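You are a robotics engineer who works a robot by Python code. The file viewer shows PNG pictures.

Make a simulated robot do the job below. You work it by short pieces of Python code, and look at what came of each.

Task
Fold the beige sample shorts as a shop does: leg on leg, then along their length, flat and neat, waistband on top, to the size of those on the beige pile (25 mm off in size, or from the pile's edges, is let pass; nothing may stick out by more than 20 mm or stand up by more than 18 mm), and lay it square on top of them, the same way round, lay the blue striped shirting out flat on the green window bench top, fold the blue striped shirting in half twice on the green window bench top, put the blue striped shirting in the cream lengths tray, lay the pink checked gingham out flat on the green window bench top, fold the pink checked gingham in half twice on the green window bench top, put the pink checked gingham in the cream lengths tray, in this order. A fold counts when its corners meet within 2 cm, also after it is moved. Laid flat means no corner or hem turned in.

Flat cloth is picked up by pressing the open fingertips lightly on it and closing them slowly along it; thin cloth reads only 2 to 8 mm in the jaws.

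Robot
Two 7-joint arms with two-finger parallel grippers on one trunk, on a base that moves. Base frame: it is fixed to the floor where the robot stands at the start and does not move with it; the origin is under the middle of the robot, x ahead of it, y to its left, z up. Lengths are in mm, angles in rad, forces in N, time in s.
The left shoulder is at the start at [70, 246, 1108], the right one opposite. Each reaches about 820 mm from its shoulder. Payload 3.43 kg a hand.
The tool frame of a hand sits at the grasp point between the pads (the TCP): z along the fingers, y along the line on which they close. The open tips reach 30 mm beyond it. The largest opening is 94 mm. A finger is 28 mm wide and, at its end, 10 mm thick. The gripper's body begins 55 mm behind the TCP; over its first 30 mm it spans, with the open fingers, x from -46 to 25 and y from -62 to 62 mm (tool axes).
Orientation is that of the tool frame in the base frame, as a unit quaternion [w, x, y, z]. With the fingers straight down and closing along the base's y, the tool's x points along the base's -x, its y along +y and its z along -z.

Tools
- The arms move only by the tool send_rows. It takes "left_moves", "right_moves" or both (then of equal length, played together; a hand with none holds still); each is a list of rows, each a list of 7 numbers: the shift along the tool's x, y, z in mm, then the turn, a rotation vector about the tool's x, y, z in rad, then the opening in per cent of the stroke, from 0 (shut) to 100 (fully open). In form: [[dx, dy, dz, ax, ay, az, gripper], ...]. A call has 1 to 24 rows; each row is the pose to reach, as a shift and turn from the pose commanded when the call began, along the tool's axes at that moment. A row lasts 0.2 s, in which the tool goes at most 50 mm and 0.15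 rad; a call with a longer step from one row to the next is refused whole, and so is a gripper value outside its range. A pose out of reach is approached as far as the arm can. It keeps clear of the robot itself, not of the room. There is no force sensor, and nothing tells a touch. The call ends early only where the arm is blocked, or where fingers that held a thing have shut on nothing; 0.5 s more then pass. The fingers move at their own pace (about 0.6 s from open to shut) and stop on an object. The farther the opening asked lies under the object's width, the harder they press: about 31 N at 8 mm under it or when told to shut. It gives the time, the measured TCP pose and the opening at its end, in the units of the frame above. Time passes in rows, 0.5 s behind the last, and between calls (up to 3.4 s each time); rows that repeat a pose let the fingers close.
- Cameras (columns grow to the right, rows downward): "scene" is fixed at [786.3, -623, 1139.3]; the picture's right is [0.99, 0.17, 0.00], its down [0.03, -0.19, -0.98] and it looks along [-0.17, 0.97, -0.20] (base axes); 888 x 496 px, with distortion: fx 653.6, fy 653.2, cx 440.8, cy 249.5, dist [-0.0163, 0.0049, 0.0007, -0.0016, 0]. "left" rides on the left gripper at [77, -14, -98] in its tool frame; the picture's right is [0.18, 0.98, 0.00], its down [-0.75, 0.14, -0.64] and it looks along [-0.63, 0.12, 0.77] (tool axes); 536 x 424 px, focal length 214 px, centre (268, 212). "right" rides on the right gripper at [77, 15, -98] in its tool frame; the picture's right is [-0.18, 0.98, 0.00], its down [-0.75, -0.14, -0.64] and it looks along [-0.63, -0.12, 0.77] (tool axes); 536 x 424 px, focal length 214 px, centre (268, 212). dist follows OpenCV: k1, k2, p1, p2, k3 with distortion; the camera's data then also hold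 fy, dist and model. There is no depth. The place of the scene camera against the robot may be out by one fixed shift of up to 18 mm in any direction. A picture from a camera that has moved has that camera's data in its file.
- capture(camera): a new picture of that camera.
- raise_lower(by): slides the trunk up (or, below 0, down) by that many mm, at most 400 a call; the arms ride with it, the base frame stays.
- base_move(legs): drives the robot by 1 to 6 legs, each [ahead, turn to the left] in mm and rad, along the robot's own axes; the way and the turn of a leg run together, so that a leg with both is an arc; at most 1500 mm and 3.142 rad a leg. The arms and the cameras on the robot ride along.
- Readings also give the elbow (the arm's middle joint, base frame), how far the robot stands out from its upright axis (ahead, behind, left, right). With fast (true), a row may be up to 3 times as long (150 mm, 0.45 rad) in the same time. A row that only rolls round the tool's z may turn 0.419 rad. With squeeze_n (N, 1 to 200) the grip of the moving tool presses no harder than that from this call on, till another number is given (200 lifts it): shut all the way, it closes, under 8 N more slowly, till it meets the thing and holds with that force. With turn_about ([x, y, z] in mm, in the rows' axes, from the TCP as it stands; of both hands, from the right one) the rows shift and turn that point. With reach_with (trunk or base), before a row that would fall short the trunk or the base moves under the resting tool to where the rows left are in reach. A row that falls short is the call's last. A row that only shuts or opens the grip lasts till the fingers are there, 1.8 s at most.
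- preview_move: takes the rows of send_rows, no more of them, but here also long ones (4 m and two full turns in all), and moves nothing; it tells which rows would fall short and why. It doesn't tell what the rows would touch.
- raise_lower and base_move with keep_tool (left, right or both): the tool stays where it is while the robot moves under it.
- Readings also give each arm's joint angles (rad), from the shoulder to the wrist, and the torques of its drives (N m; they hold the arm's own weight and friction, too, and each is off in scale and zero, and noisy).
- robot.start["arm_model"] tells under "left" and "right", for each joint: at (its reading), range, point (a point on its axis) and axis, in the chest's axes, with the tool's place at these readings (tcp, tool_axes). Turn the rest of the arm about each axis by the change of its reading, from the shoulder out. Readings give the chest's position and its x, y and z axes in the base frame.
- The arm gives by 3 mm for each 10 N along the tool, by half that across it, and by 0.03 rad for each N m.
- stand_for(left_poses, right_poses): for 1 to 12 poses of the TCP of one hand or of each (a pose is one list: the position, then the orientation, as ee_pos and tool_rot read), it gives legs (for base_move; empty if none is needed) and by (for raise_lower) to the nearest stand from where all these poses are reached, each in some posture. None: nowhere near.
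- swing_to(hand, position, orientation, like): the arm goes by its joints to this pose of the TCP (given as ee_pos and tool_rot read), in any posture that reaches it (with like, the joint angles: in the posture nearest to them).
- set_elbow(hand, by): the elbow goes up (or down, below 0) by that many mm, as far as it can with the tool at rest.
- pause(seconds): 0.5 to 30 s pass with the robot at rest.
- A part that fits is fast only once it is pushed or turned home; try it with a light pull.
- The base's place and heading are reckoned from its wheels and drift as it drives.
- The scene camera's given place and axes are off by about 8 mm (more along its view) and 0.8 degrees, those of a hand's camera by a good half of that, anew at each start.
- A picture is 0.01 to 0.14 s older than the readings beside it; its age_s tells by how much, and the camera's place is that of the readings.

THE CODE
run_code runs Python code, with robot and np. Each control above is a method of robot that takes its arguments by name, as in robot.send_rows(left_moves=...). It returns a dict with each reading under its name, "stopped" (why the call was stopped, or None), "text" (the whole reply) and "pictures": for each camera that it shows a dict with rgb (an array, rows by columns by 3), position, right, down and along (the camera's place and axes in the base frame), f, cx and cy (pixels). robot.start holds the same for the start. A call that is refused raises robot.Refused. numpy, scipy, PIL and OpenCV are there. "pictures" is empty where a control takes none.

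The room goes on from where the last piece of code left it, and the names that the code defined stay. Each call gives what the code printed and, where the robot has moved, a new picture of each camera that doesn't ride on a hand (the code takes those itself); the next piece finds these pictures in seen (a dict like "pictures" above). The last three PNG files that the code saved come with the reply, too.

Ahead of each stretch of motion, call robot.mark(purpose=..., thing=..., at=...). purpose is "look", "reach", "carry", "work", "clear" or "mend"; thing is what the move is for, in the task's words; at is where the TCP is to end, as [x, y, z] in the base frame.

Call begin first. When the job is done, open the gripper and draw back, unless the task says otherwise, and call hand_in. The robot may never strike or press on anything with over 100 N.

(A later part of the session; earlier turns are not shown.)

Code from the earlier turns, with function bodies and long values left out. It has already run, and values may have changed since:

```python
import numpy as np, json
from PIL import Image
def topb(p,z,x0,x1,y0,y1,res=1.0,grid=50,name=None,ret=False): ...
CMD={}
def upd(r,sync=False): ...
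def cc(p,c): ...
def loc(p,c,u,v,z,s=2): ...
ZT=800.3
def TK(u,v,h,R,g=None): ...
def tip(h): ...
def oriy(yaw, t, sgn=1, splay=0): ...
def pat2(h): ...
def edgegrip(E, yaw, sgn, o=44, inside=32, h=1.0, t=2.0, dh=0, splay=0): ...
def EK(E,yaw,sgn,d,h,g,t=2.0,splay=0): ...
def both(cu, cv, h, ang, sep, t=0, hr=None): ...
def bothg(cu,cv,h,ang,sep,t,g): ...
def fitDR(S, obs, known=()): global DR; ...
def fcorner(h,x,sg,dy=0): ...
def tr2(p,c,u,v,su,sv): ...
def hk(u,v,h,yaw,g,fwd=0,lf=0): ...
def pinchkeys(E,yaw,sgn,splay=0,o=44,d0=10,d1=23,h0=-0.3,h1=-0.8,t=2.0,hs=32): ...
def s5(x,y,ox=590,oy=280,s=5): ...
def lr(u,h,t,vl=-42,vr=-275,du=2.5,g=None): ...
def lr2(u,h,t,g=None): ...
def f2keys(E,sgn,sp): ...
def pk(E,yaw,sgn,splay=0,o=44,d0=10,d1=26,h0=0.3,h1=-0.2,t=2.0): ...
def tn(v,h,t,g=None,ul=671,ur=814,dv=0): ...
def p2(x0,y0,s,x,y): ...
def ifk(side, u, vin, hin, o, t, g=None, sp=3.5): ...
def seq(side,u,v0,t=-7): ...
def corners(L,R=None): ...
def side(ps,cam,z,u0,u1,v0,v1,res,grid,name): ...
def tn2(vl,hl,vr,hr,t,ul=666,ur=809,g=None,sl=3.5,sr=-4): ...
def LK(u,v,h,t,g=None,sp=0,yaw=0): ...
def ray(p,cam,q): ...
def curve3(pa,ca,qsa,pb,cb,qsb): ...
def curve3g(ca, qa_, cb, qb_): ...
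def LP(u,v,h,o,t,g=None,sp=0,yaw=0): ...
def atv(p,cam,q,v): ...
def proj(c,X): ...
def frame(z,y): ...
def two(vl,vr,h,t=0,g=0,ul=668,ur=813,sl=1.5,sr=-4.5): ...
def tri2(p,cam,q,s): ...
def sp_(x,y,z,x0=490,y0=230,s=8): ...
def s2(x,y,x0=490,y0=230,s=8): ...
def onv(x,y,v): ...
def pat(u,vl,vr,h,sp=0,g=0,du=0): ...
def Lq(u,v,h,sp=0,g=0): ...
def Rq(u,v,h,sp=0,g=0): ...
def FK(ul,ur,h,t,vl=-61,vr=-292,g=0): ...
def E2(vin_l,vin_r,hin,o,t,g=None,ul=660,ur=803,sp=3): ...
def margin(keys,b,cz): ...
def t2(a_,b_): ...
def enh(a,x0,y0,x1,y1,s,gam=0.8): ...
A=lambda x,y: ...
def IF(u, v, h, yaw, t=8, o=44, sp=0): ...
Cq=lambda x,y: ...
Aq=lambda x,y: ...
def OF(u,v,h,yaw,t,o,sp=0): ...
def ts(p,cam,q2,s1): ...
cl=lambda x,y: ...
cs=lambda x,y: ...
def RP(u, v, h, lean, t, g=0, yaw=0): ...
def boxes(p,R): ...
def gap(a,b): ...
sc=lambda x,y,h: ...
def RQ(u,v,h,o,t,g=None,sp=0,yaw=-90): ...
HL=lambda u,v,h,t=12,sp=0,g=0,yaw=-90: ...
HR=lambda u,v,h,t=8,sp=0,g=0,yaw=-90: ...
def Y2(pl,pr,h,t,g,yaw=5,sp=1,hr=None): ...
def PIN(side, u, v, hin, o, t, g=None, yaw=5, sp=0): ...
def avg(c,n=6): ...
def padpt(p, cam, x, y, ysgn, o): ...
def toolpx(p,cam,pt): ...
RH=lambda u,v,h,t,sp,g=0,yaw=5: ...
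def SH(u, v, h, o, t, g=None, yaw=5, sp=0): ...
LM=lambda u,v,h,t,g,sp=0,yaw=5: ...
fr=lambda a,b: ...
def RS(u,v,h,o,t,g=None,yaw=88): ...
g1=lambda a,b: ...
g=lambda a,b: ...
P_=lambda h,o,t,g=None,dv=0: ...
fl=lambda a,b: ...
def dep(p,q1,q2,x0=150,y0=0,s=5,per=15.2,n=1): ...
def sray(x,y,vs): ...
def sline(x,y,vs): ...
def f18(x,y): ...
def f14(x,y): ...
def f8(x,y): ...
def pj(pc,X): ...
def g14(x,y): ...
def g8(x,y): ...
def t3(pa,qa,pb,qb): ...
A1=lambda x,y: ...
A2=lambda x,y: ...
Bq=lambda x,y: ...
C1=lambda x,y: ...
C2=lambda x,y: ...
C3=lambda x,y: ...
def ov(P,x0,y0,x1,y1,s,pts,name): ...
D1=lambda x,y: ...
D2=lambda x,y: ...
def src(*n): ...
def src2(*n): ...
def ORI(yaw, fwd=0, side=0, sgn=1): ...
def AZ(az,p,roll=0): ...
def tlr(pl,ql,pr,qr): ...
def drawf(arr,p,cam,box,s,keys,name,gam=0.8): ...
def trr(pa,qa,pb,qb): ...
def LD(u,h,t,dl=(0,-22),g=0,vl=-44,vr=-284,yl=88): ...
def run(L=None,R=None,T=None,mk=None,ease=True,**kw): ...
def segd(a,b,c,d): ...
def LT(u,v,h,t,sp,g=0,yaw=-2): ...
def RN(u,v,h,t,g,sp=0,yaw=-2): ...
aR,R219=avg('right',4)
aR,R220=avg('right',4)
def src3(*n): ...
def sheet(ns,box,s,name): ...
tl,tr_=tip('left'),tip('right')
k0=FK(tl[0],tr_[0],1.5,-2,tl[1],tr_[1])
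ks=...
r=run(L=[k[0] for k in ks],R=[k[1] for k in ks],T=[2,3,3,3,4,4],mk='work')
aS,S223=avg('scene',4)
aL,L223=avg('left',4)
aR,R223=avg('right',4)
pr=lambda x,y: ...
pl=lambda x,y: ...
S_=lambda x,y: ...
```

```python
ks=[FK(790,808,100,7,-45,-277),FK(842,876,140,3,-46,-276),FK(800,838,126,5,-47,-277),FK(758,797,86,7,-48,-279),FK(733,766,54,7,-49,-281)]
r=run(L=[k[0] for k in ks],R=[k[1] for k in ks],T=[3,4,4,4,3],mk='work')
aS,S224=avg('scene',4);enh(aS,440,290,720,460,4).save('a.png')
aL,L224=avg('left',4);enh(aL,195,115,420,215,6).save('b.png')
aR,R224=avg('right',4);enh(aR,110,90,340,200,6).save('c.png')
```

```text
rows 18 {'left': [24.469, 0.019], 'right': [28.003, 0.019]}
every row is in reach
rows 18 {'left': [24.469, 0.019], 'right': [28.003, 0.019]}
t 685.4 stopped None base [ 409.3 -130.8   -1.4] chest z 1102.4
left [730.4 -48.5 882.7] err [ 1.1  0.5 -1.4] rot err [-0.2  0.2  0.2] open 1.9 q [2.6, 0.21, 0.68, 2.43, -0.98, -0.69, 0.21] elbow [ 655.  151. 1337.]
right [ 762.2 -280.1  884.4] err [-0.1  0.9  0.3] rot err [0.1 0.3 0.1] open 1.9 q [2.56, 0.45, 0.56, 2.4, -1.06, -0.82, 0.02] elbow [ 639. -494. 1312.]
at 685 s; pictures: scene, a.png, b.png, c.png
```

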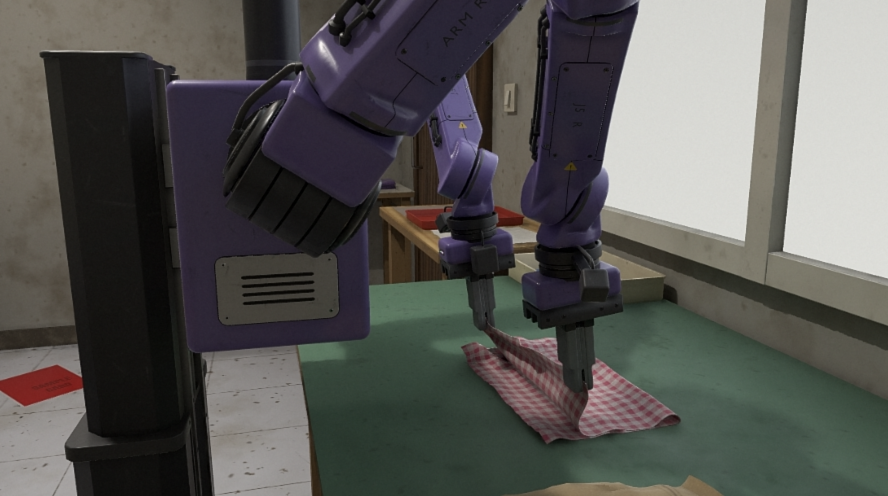

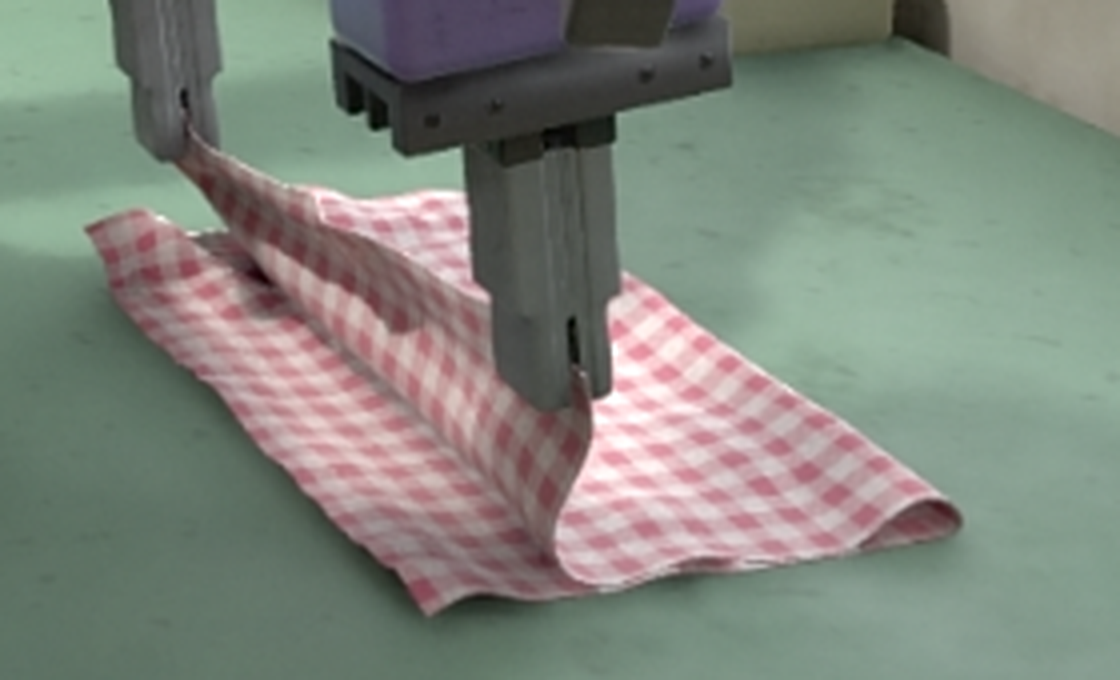

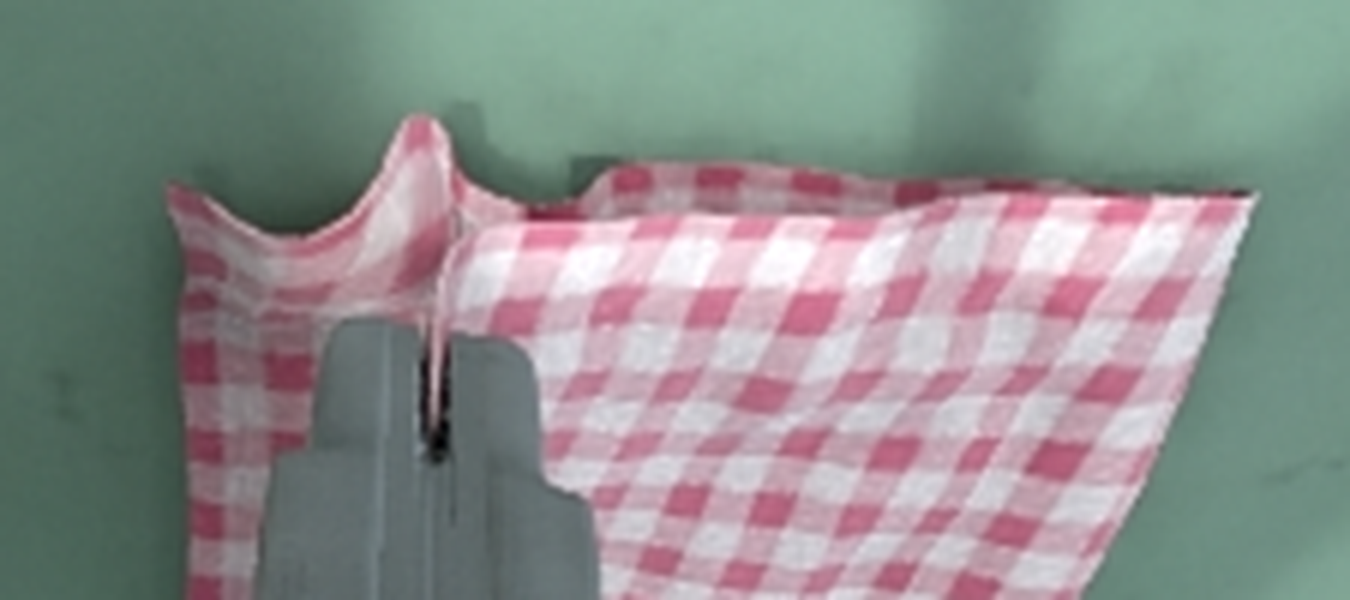

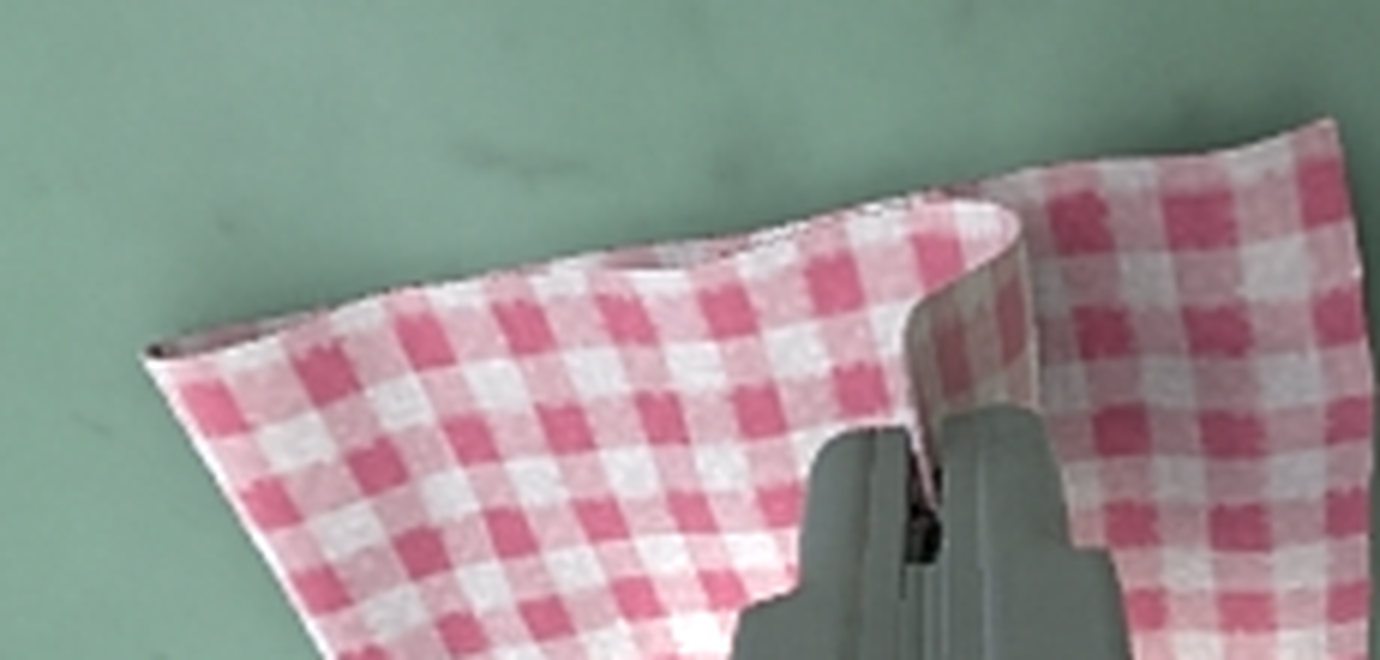

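```python
ql=lambda x,y:p2(195,115,6,x,y);qr=lambda x,y:p2(110,90,6,x,y)
print('apexL',[loc(L224,'left',*ql(1257,195),ZT+h) for h in(6,10,14)],'before',[loc(L223,'left',*pl(790,335),ZT+h) for h in(6,10,14)])
print('apexR',[loc(R224,'right',*qr(138,353),ZT+h) for h in(6,10)],'before',[loc(R223,'right',*pr(368,319),ZT+h) for h in(6,10)])
print('top reds L',[loc(L224,'left',*ql(*q),ZT+h)[:2] for q,h in[((550,235),16),((655,226),12),((745,226),12),((850,228),12),((940,210),6),((1030,208),10),((1130,210),14),((1225,208),14)]])
print('bottom reds L',[loc(L224,'left',*ql(*q),ZT+h)[:2] for q,h in[((545,210),3),((632,180),6),((720,177),6),((818,183),4),((918,190),2),((1010,187),2)]])
print('NL',loc(L224,'left',*ql(168,185),ZT+23))
print('top reds R',[loc(R224,'right',*qr(*q),ZT+h)[:2] for q,h in[((938,255),4),((833,282),4),((730,308),8),((628,317),10)]],'bottom',[loc(R224,'right',*qr(*q),ZT+h)[:2] for q,h in[((1322,190),3),((1198,215),7),((1080,220),4)]])
```

```text
apexL [array([868.6, -22.7, 806.3]), array([864.8, -21.4, 810.3]), array([861.1, -20.1, 814.3])] before [array([880.5, -25.7, 806.3]), array([876.6, -24.2, 810.3]), array([872.7, -22.7, 814.3])]
apexR [array([ 889.7, -293.6,  806.3]), array([ 886. , -294.9,  810.3])] before [array([ 891.6, -292. ,  806.3]), array([ 887.4, -293.4,  810.3])]
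top reds L [array([755.5, -39.6]), array([771.7, -38. ]), array([785.1, -36.2]), array([801.2, -34.4]), array([817.7, -32.1]), array([829.2, -28.4]), array([842.2, -25. ]), array([857.2, -22.7])]
bottom reds L [array([757.7, -41.7]), array([768.5, -34.1]), array([781.5, -31.9]), array([797.8, -31.4]), array([815.2, -31.1]), array([829.9, -28.6])]
NL [703.  -36.2 823.3]
top reds R [array([ 771.2, -290.5]), array([ 785.7, -289. ]), array([ 799.2, -288.9]), array([ 812.6, -290.3])] bottom [array([ 723.1, -291.4]), array([ 738.1, -291.9]), array([ 752.5, -292.4])]
at 685 s; pictures: none, as the robot has not moved
```

```python
def FK2(l,r_,t,g=0,yw=0): return TK(l[0],l[1],l[2],oriy(-90+yw,t,1),g),TK(r_[0],r_[1],r_[2],oriy(-90+yw,t,-1),g)
ks=[FK2((790,-47,108),(822,-277,116),5),FK2((850,-49,140),(893,-275,168),2,yw=5),FK2((872,-51,140),(934,-273,162),0,yw=8),FK2((842,-50,136),(897,-275,143),2,yw=8),FK2((802,-48,120),(850,-276,121),4,yw=7),FK2((760,-47,86),(804,-277,83),6,yw=6),FK2((734,-47,54),(770,-279,51),7,yw=5)]
print([round(np.linalg.norm(a[0]-b[0])) for a,b in ks])
r=run(L=[k[0] for k in ks],R=[k[1] for k in ks],T=[3,4,3,3,3,3,3],mk='work')
aS,S225=avg('scene',4);enh(aS,440,290,720,460,4).save('a.png')
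aL,L225=avg('left',4);enh(aL,195,115,420,215,6).save('b.png')
aR,R225=avg('right',4);enh(aR,110,90,340,200,6).save('c.png')
```

```text
[232, 232, 232, 232, 233, 234, 235]
rows 22 {'left': [30.186, 0.029], 'right': [31.461, 0.029]}
every row is in reach
rows 22 {'left': [30.186, 0.029], 'right': [31.461, 0.029]}
t 690.5 stopped None base [ 409.3 -130.8   -1.4] chest z 1102.1
left [731.4 -46.9 883. ] err [ 1.   0.4 -1.1] rot err [-0.   0.4  0.2] open 1.9 q [2.63, 0.17, 0.67, 2.42, -0.93, -0.67, 0.25] elbow [ 649.  141. 1342.]
right [ 766.4 -278.   881.1] err [-0.   1.3  0. ] rot err [-0.1  0.3  0.2] open 1.9 q [2.53, 0.46, 0.57, 2.38, -1.07, -0.83, -0.07] elbow [ 644. -497. 1306.]
at 691 s; pictures: scene, a.png, b.png, c.png
```

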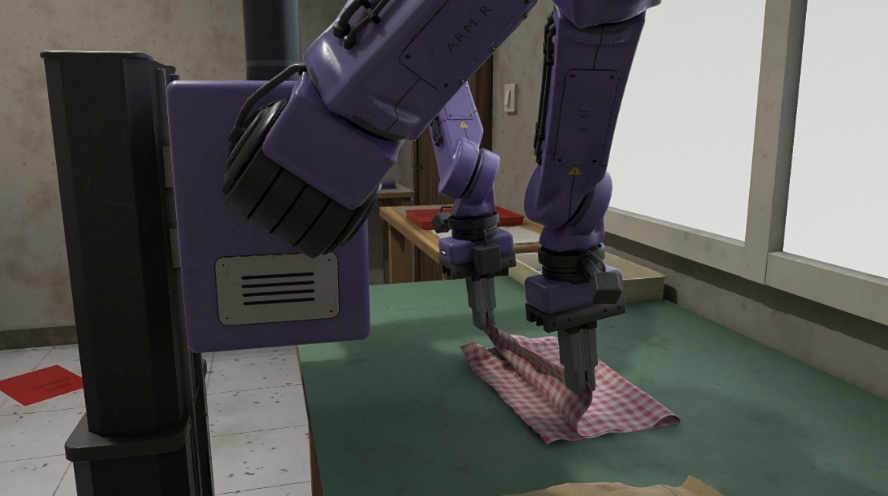

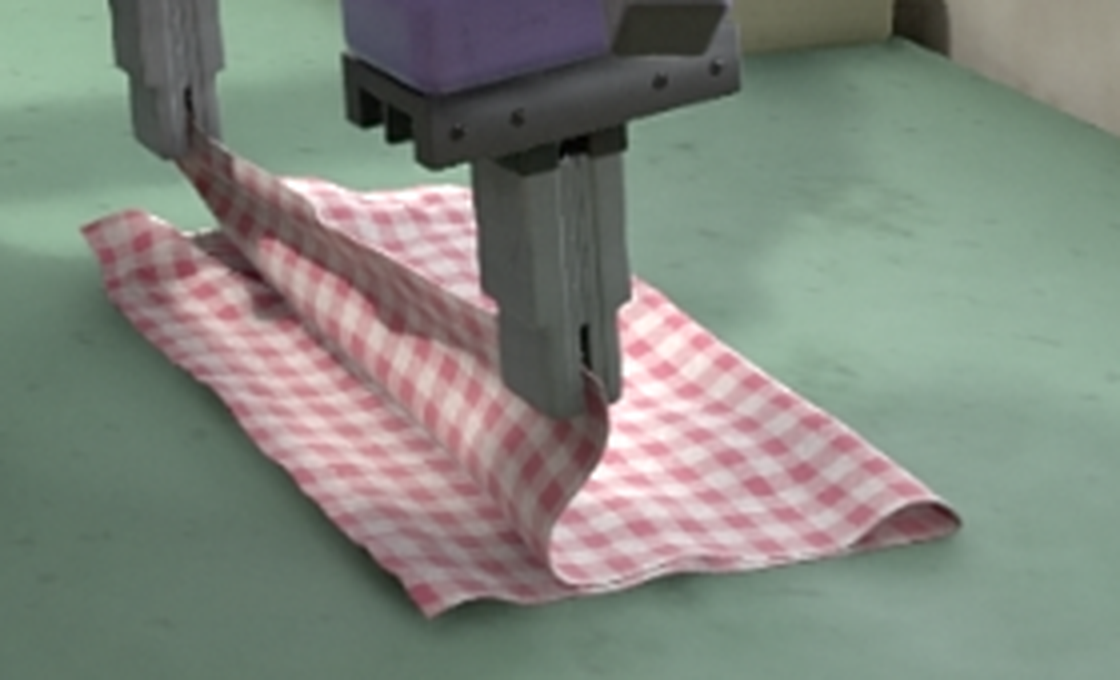

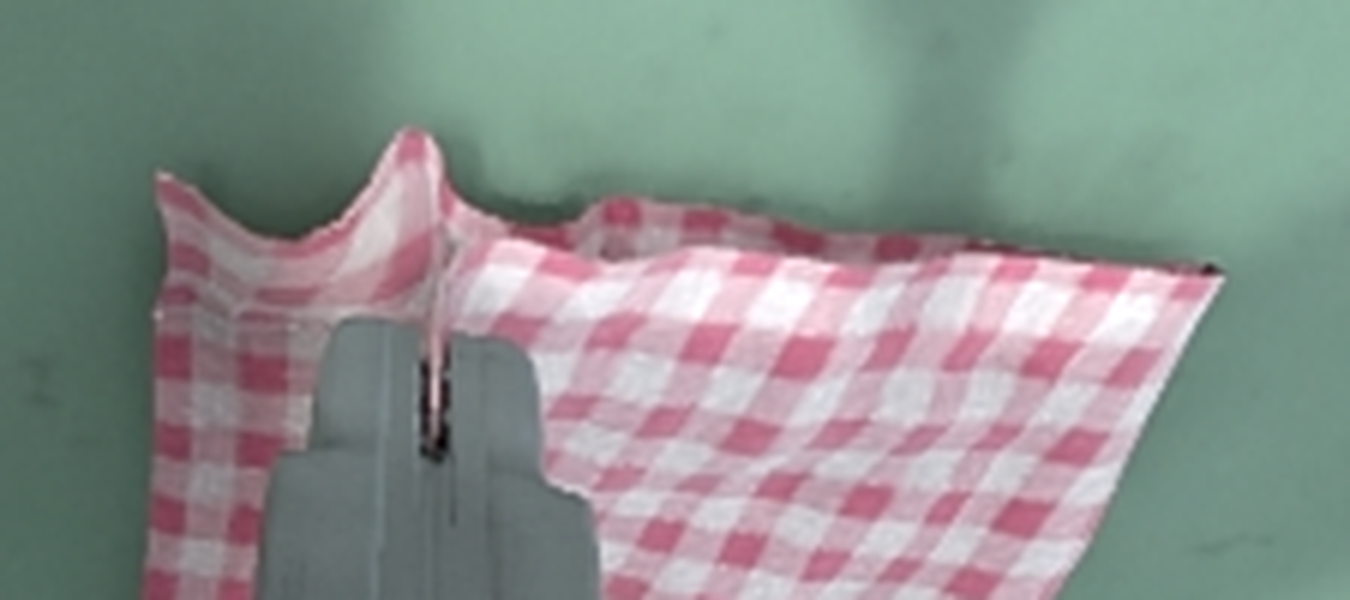

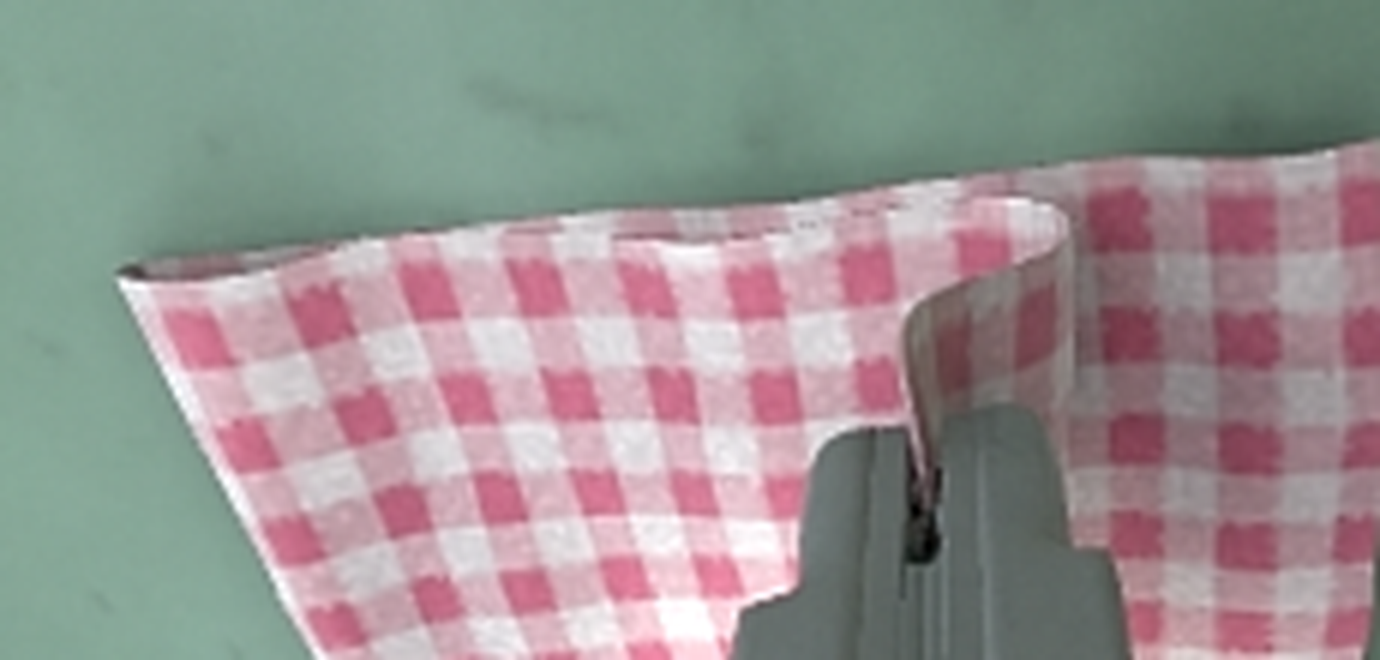

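```python
topb(cc(R219,'right'),ZT+3,700,1100,-310,-240,res=0.3,grid=50,name='t1')
topb(cc(R220,'right'),ZT+4,700,1100,-310,-240,res=0.3,grid=50,name='t2')
topb(cc(R225,'right'),ZT+4,700,1100,-310,-240,res=0.3,grid=50,name='t3')
ims=[Image.open(n+'.png') for n in('t1','t2','t3')];im=Image.new('RGB',(sum(i.width for i in ims),ims[0].height))
x=0
for i in ims: im.paste(i,(x,0));x+=i.width
im.save('a.png');enh(aS,530,370,690,455,8).save('b.png');enh(aR,240,100,380,200,8).save('c.png')
```

```text
at 691 s; pictures: a.png, b.png, c.png
```

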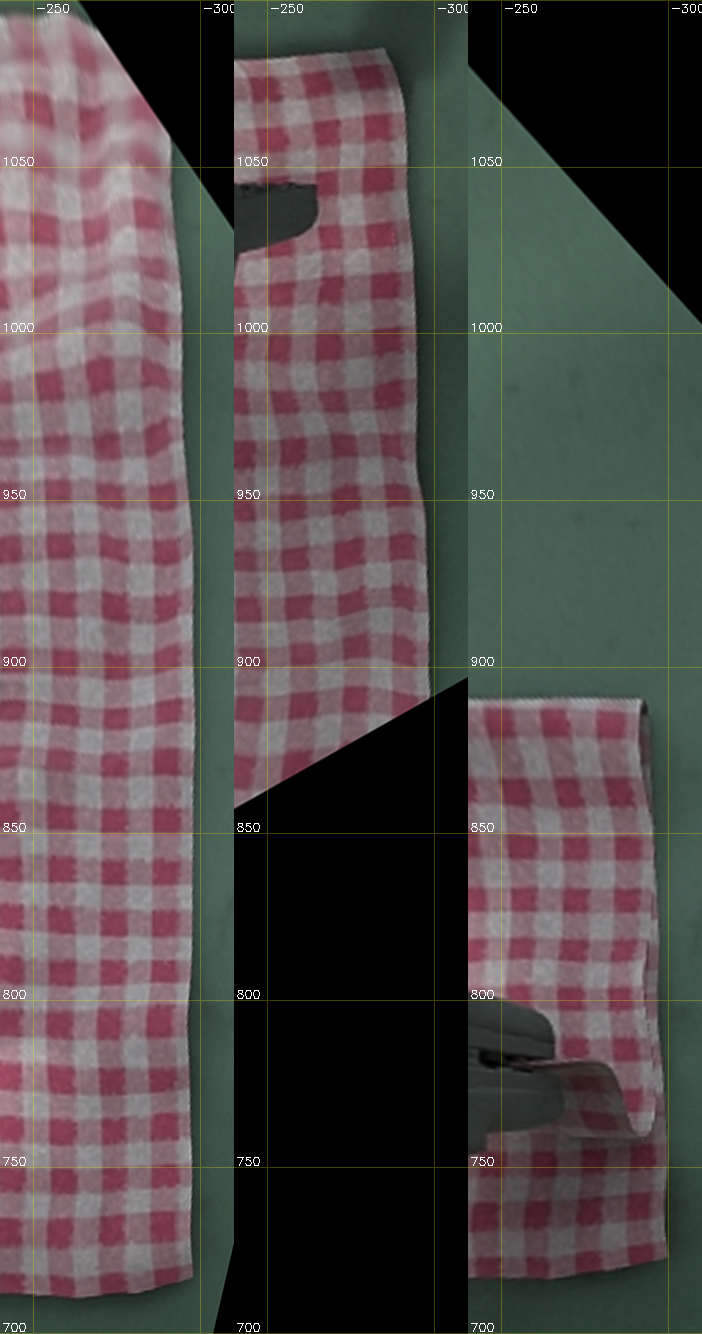

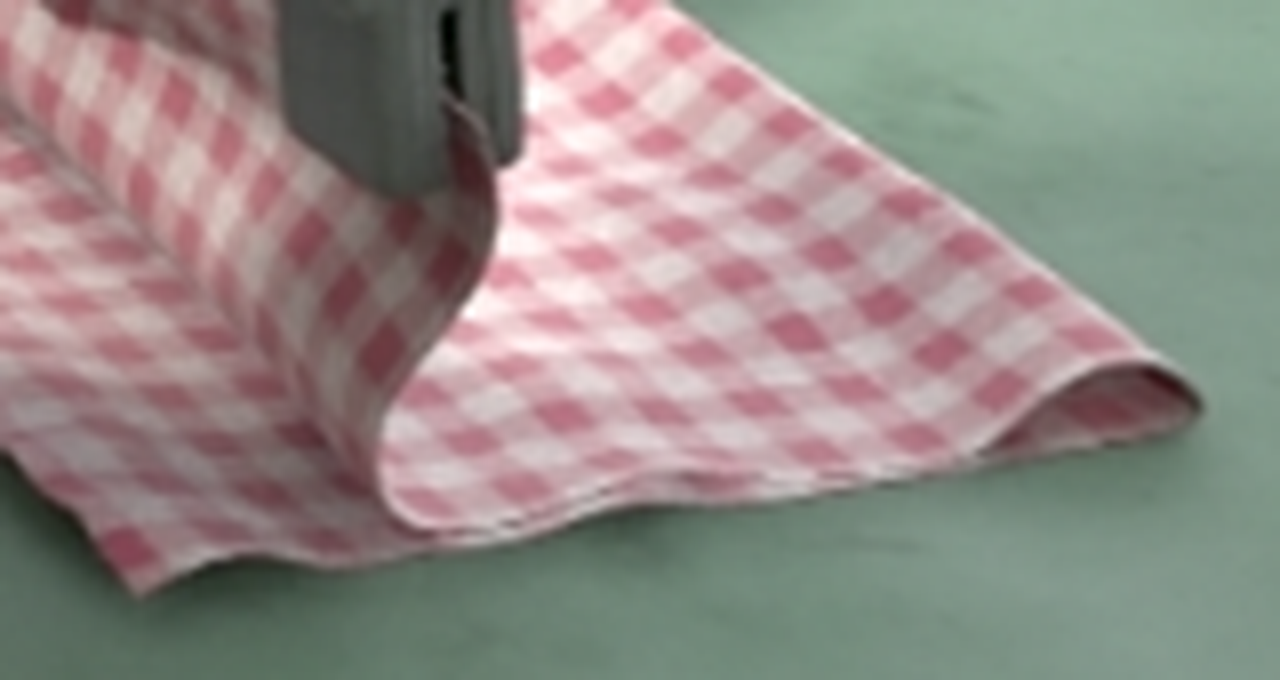

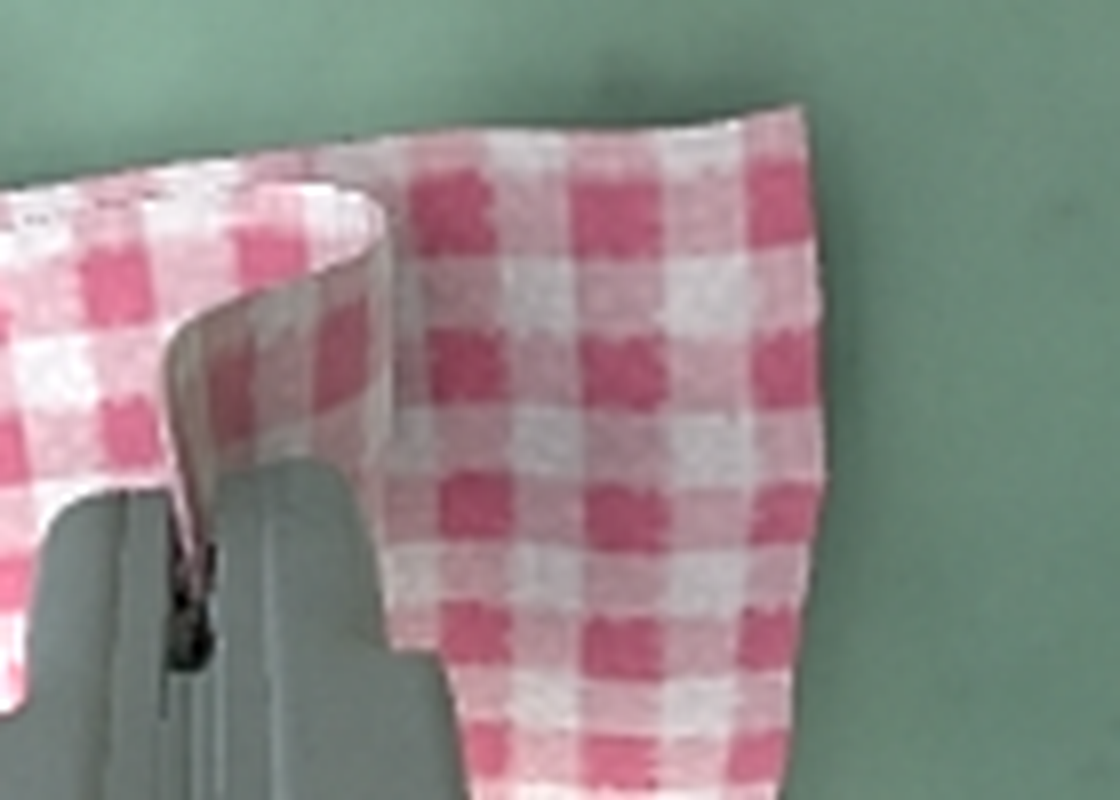

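```python
ks=[FK2((790,-47,108),(826,-277,112),5,yw=5),FK2((860,-46,150),(900,-275,164),2,yw=6),FK2((925,-44,128),(966,-273,128),0,yw=7),FK2((884,-45,104),(922,-274,100),3,yw=7),FK2((832,-45,80),(870,-276,76),6,yw=7),FK2((782,-46,62),(820,-277,56),8,yw=6),FK2((750,-46,52),(788,-278,46),8,yw=6)]
print([round(np.linalg.norm(a[0]-b[0])) for a,b in ks])
r=run(L=[k[0] for k in ks],R=[k[1] for k in ks],T=[3,3,4,4,3,3,3],mk='work')
aS,S226=avg('scene',4);enh(aS,440,290,720,460,4).save('a.png')
aL,L226=avg('left',4);enh(aL,175,115,420,225,6).save('b.png')
aR,R226=avg('right',4);enh(aR,110,80,400,200,5).save('c.png')
```

```text
[233, 233, 233, 232, 234, 234, 235]
rows 23 {'left': [30.418, 0.021], 'right': [34.203, 0.021]}
every row is in reach
rows 23 {'left': [30.418, 0.021], 'right': [34.203, 0.021]}
t 695.6 stopped None base [ 409.3 -130.8   -1.4] chest z 1102.8
left [746.7 -46.4 880.4] err [ 0.9 -0.  -1.6] rot err [-0.2  0.2  0. ] open 1.9 q [2.61, 0.16, 0.65, 2.39, -0.96, -0.66, 0.26] elbow [ 654.  139. 1339.]
right [ 783.7 -277.9  876. ] err [-0.2  0.6 -0. ] rot err [ 0.1  0.3 -0. ] open 1.9 q [2.51, 0.43, 0.55, 2.33, -1.09, -0.78, -0.11] elbow [ 651. -489. 1305.]
at 696 s; pictures: scene, a.png, b.png, c.png
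```

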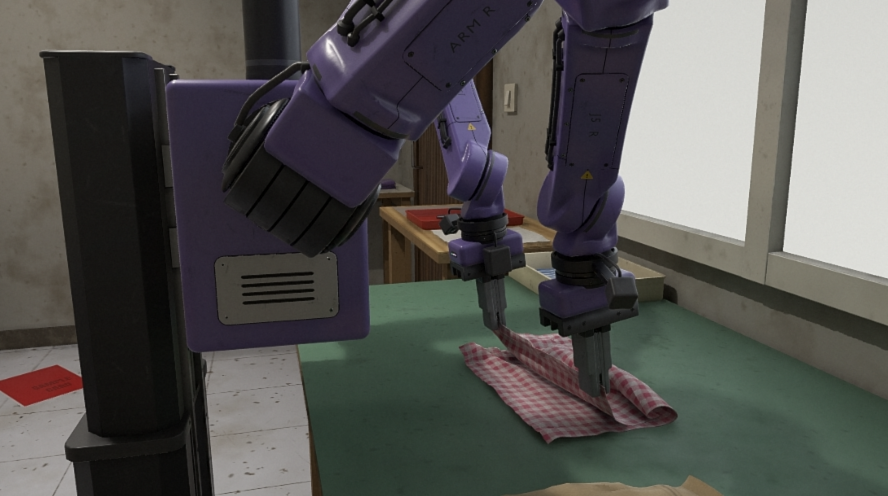

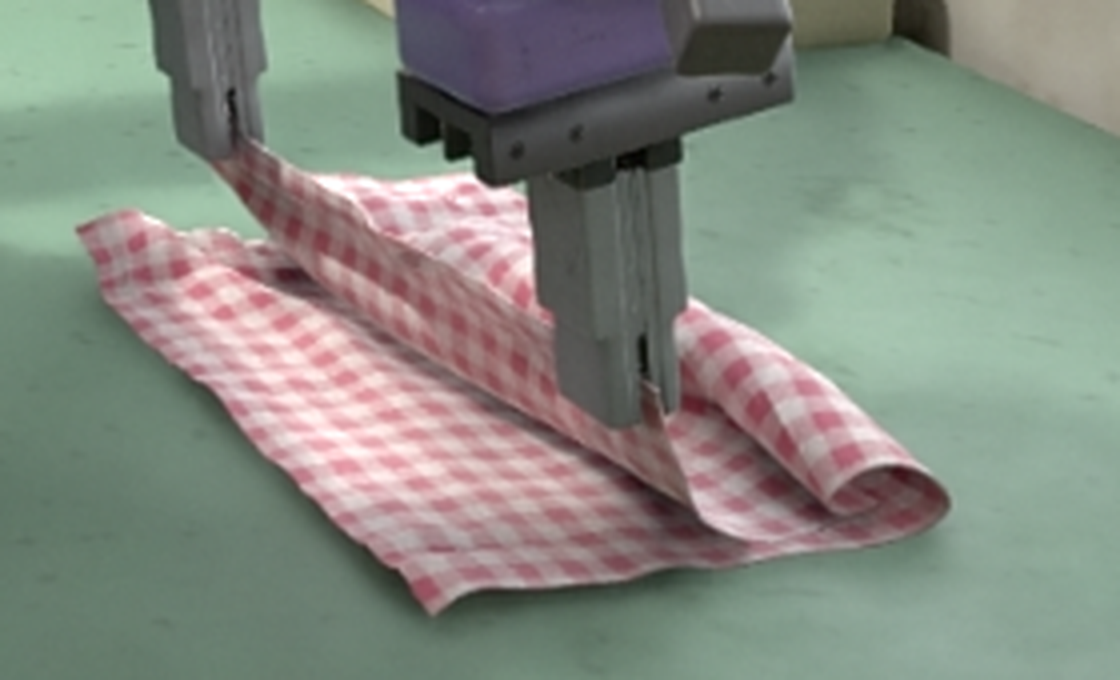

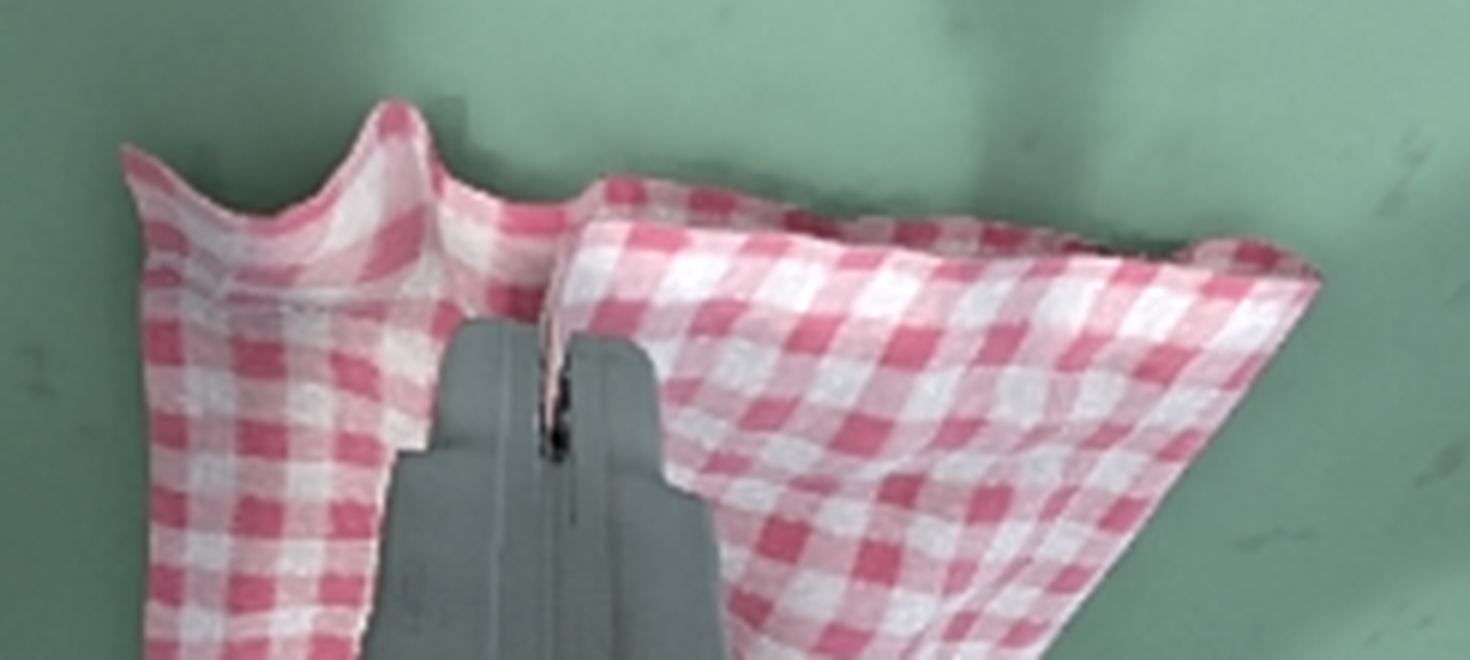

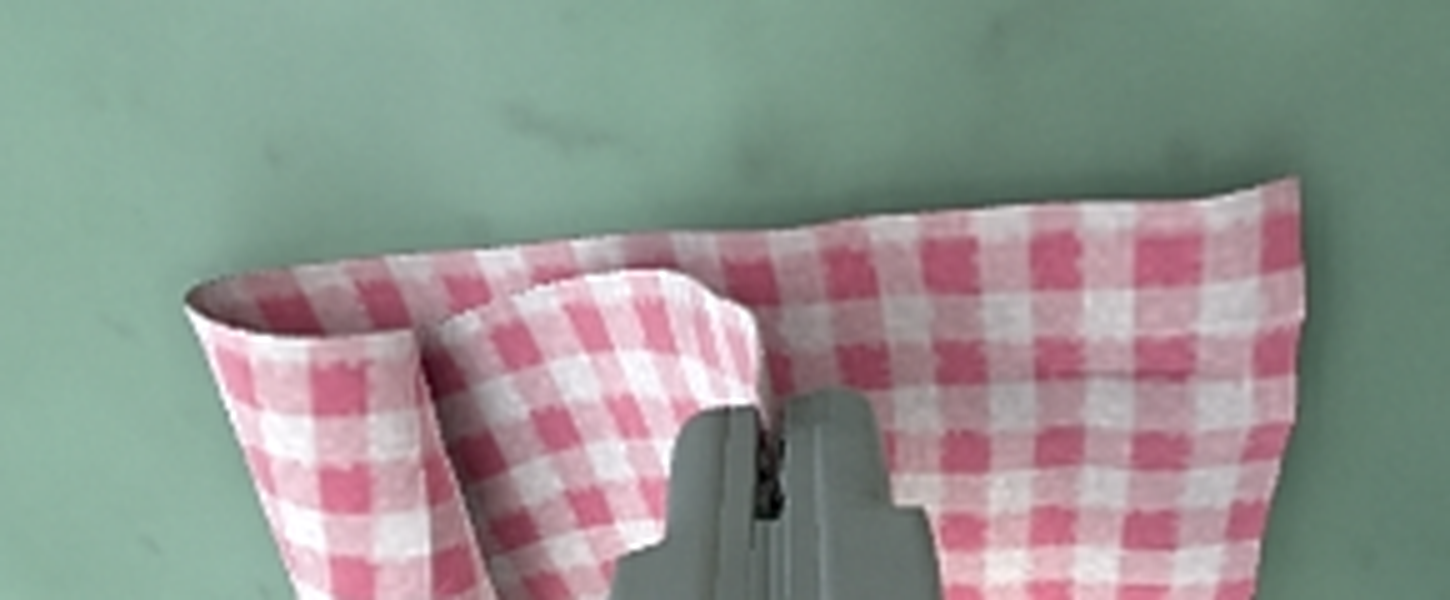

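```python
ks=[FK2((730,-47,42),(757,-280,30),8,yw=5),FK2((716,-48,33),(733,-281,14),6,yw=4)]
r=run(L=[k[0] for k in ks],R=[k[1] for k in ks],T=[3,4],mk='work')
aS,S227=avg('scene',4);enh(aS,440,290,720,460,4).save('a.png')
aL,L227=avg('left',4);enh(aL,200,115,470,235,5).save('b.png')
aR,R227=avg('right',4);enh(aR,50,100,340,220,5).save('c.png')
```

```text
rows 7 {'left': [8.634, 0.012], 'right': [13.327, 0.012]}
every row is in reach
rows 7 {'left': [8.634, 0.012], 'right': [13.327, 0.012]}
t 697.6 stopped None base [ 409.3 -130.8   -1.4] chest z 1102.8
left [714.5 -48.1 861.8] err [ 1.6  0.1 -1.3] rot err [ 0.1 -0.1 -0.2] open 1.9 q [2.61, 0.08, 0.66, 2.45, -1.03, -0.56, 0.32] elbow [ 654.  115. 1340.]
right [ 729.7 -280.1  843.8] err [-0.2  1.1 -0.3] rot err [-0.2  0.1 -0. ] open 1.9 q [2.5, 0.33, 0.5, 2.47, -1.3, -0.65, 0.14] elbow [ 659. -463. 1310.]
at 698 s; pictures: scene, a.png, b.png, c.png
```

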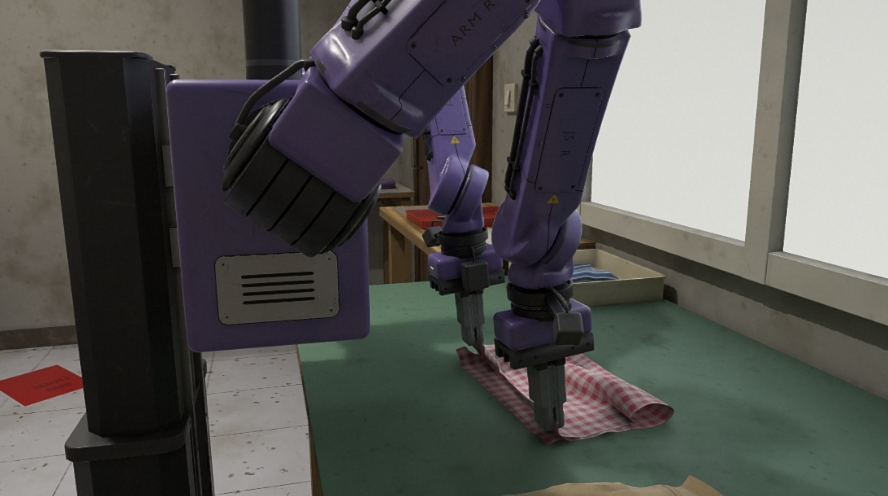

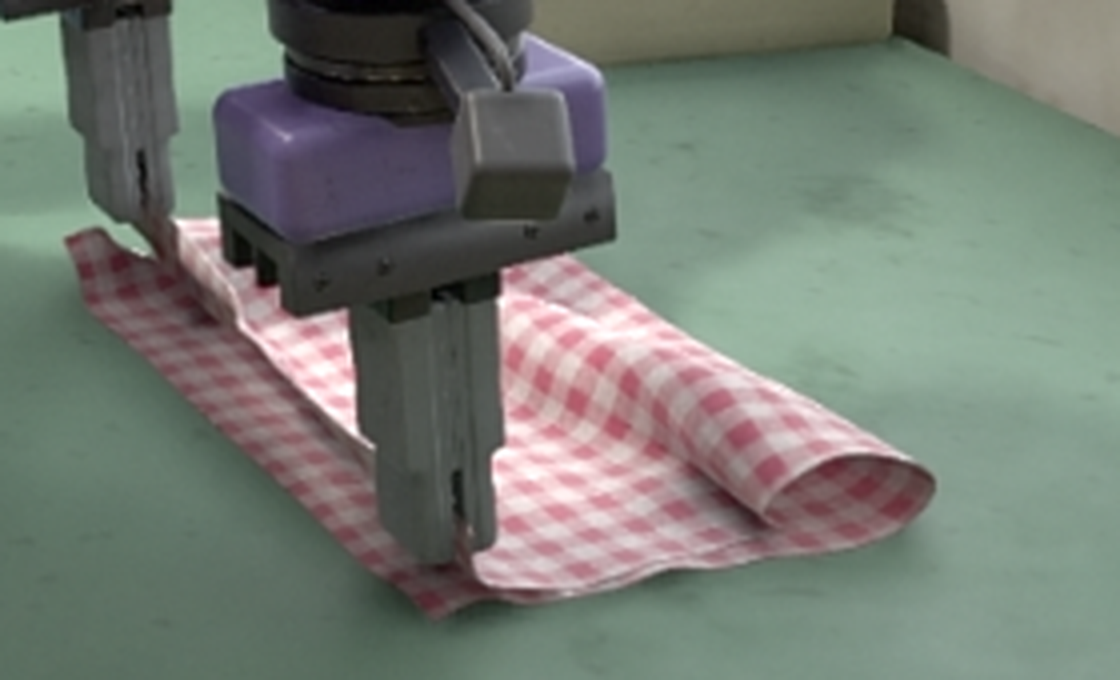

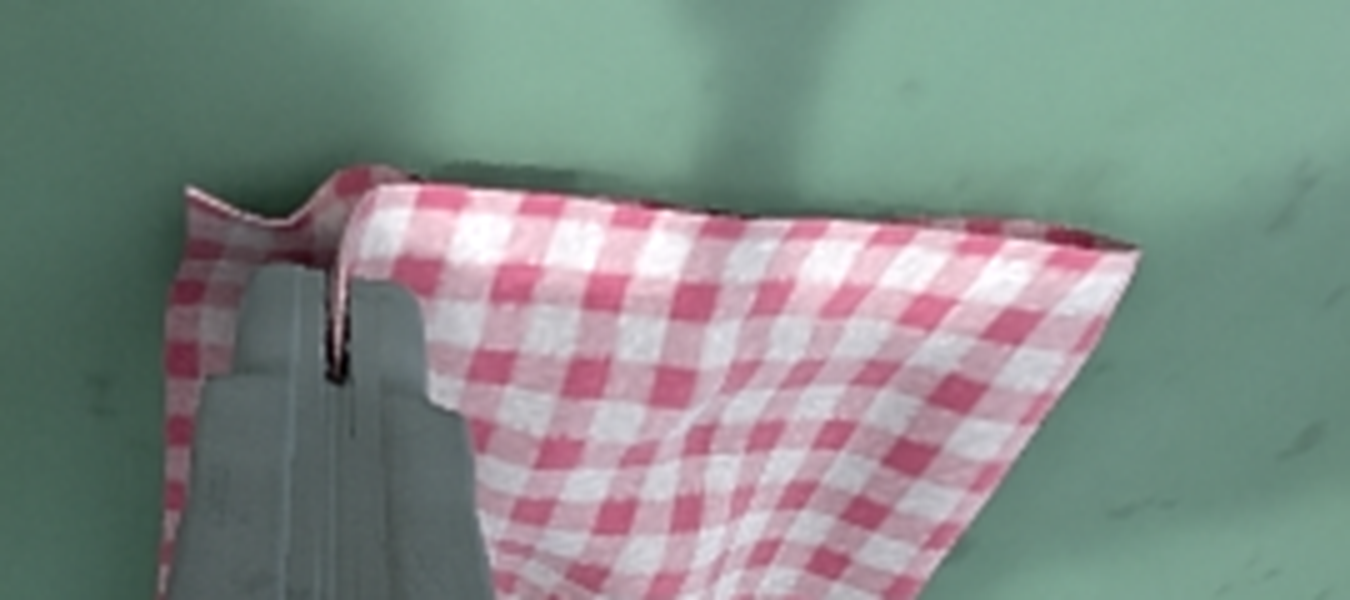

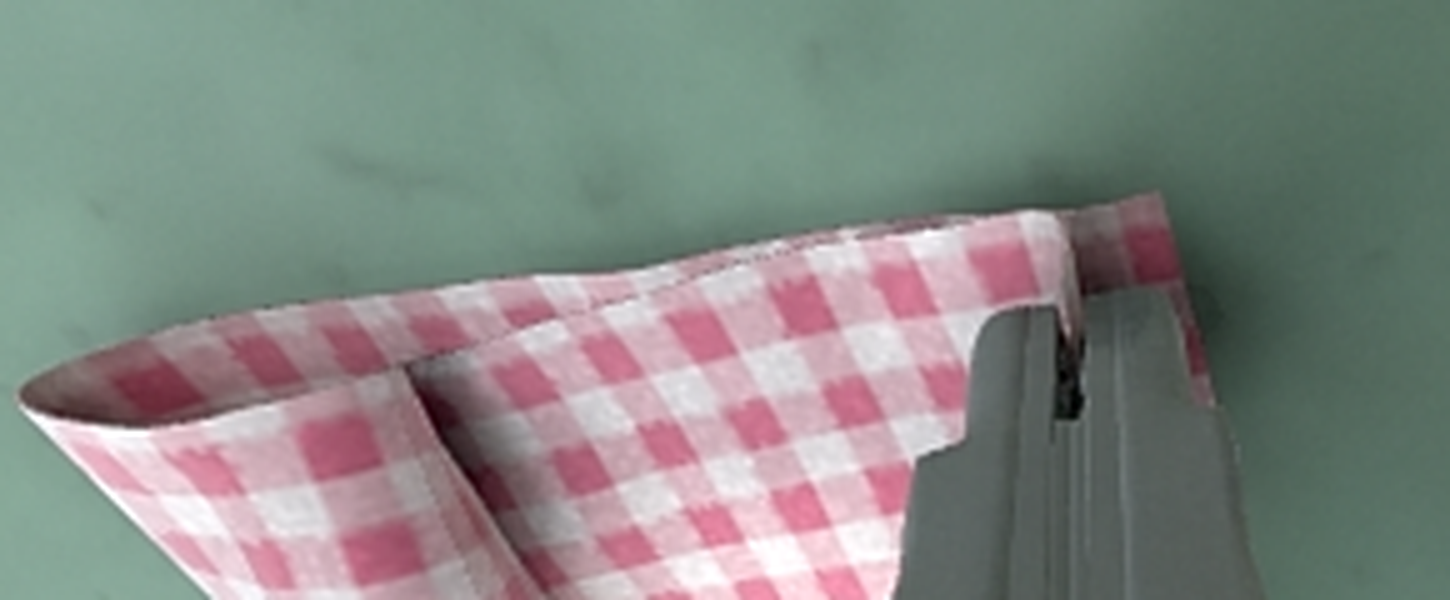

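```python
ql=lambda x,y:p2(200,115,5,x,y);qr=lambda x,y:p2(50,100,5,x,y)
print('NL',ts(L227,'left',ql(187,186),S_(65,239)),'apexL',[loc(L227,'left',*ql(1140,250),ZT+h) for h in(8,14)])
print('hem bottom',[loc(L227,'left',*ql(x,y),ZT+3)[:2] for x,y in((170,300),(165,430),(160,560))])
print('top edge',[loc(L227,'left',*ql(x,y),ZT+h)[:2] for x,y,h in((345,235,30),(380,186,24),(440,186,22),(545,195,18),(635,207,14),(725,220,10),(815,222,8))])
print('NR',ts(R227,'right',qr(1158,191),S_(437,617)),'apexR',ts(R227,'right',qr(19,400),S_(936,487)),'pleat',ts(R227,'right',qr(408,367),S_(760,513)),'tubetop',ts(R227,'right',qr(200,420),S_(840,455)))
print('top bend',ts(R227,'right',qr(1055,215),S_(478,580)))
enh(aS,450,335,530,400,12).save('a.png')
topb(cc(L227,'left'),ZT+10,670,910,-300,0,res=0.35,grid=50,name='b')
```

```text
NL (array([695.6, -32.5,  19. ]), [0.1, 0.1]) apexL [array([859.7, -16. , 808.3]), array([852.9, -14.1, 814.3])]
hem bottom [array([697.4, -60.6]), array([700.6, -88. ]), array([ 704.5, -121.2])]
top edge [array([716.8, -30.1]), array([721.1, -24.9]), array([729.9, -24. ]), array([747. , -23.8]), array([763.3, -24.5]), array([781.2, -25.1]), array([797.8, -23.1])]
NR (array([ 724.4, -301. ,    3. ]), [0.9, 0.9]) apexR (array([ 888. , -286.3,   13. ]), [0.3, 0.3]) pleat (array([ 828.9, -286.8,   11.5]), [2.3, 2.3]) tubetop (array([ 853.3, -286.5,   24.2]), [3.9, 3.9])
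top bend (array([ 735.2, -303.1,   13.3]), [0.8, 0.8])
at 698 s; pictures: a.png, b.png
```

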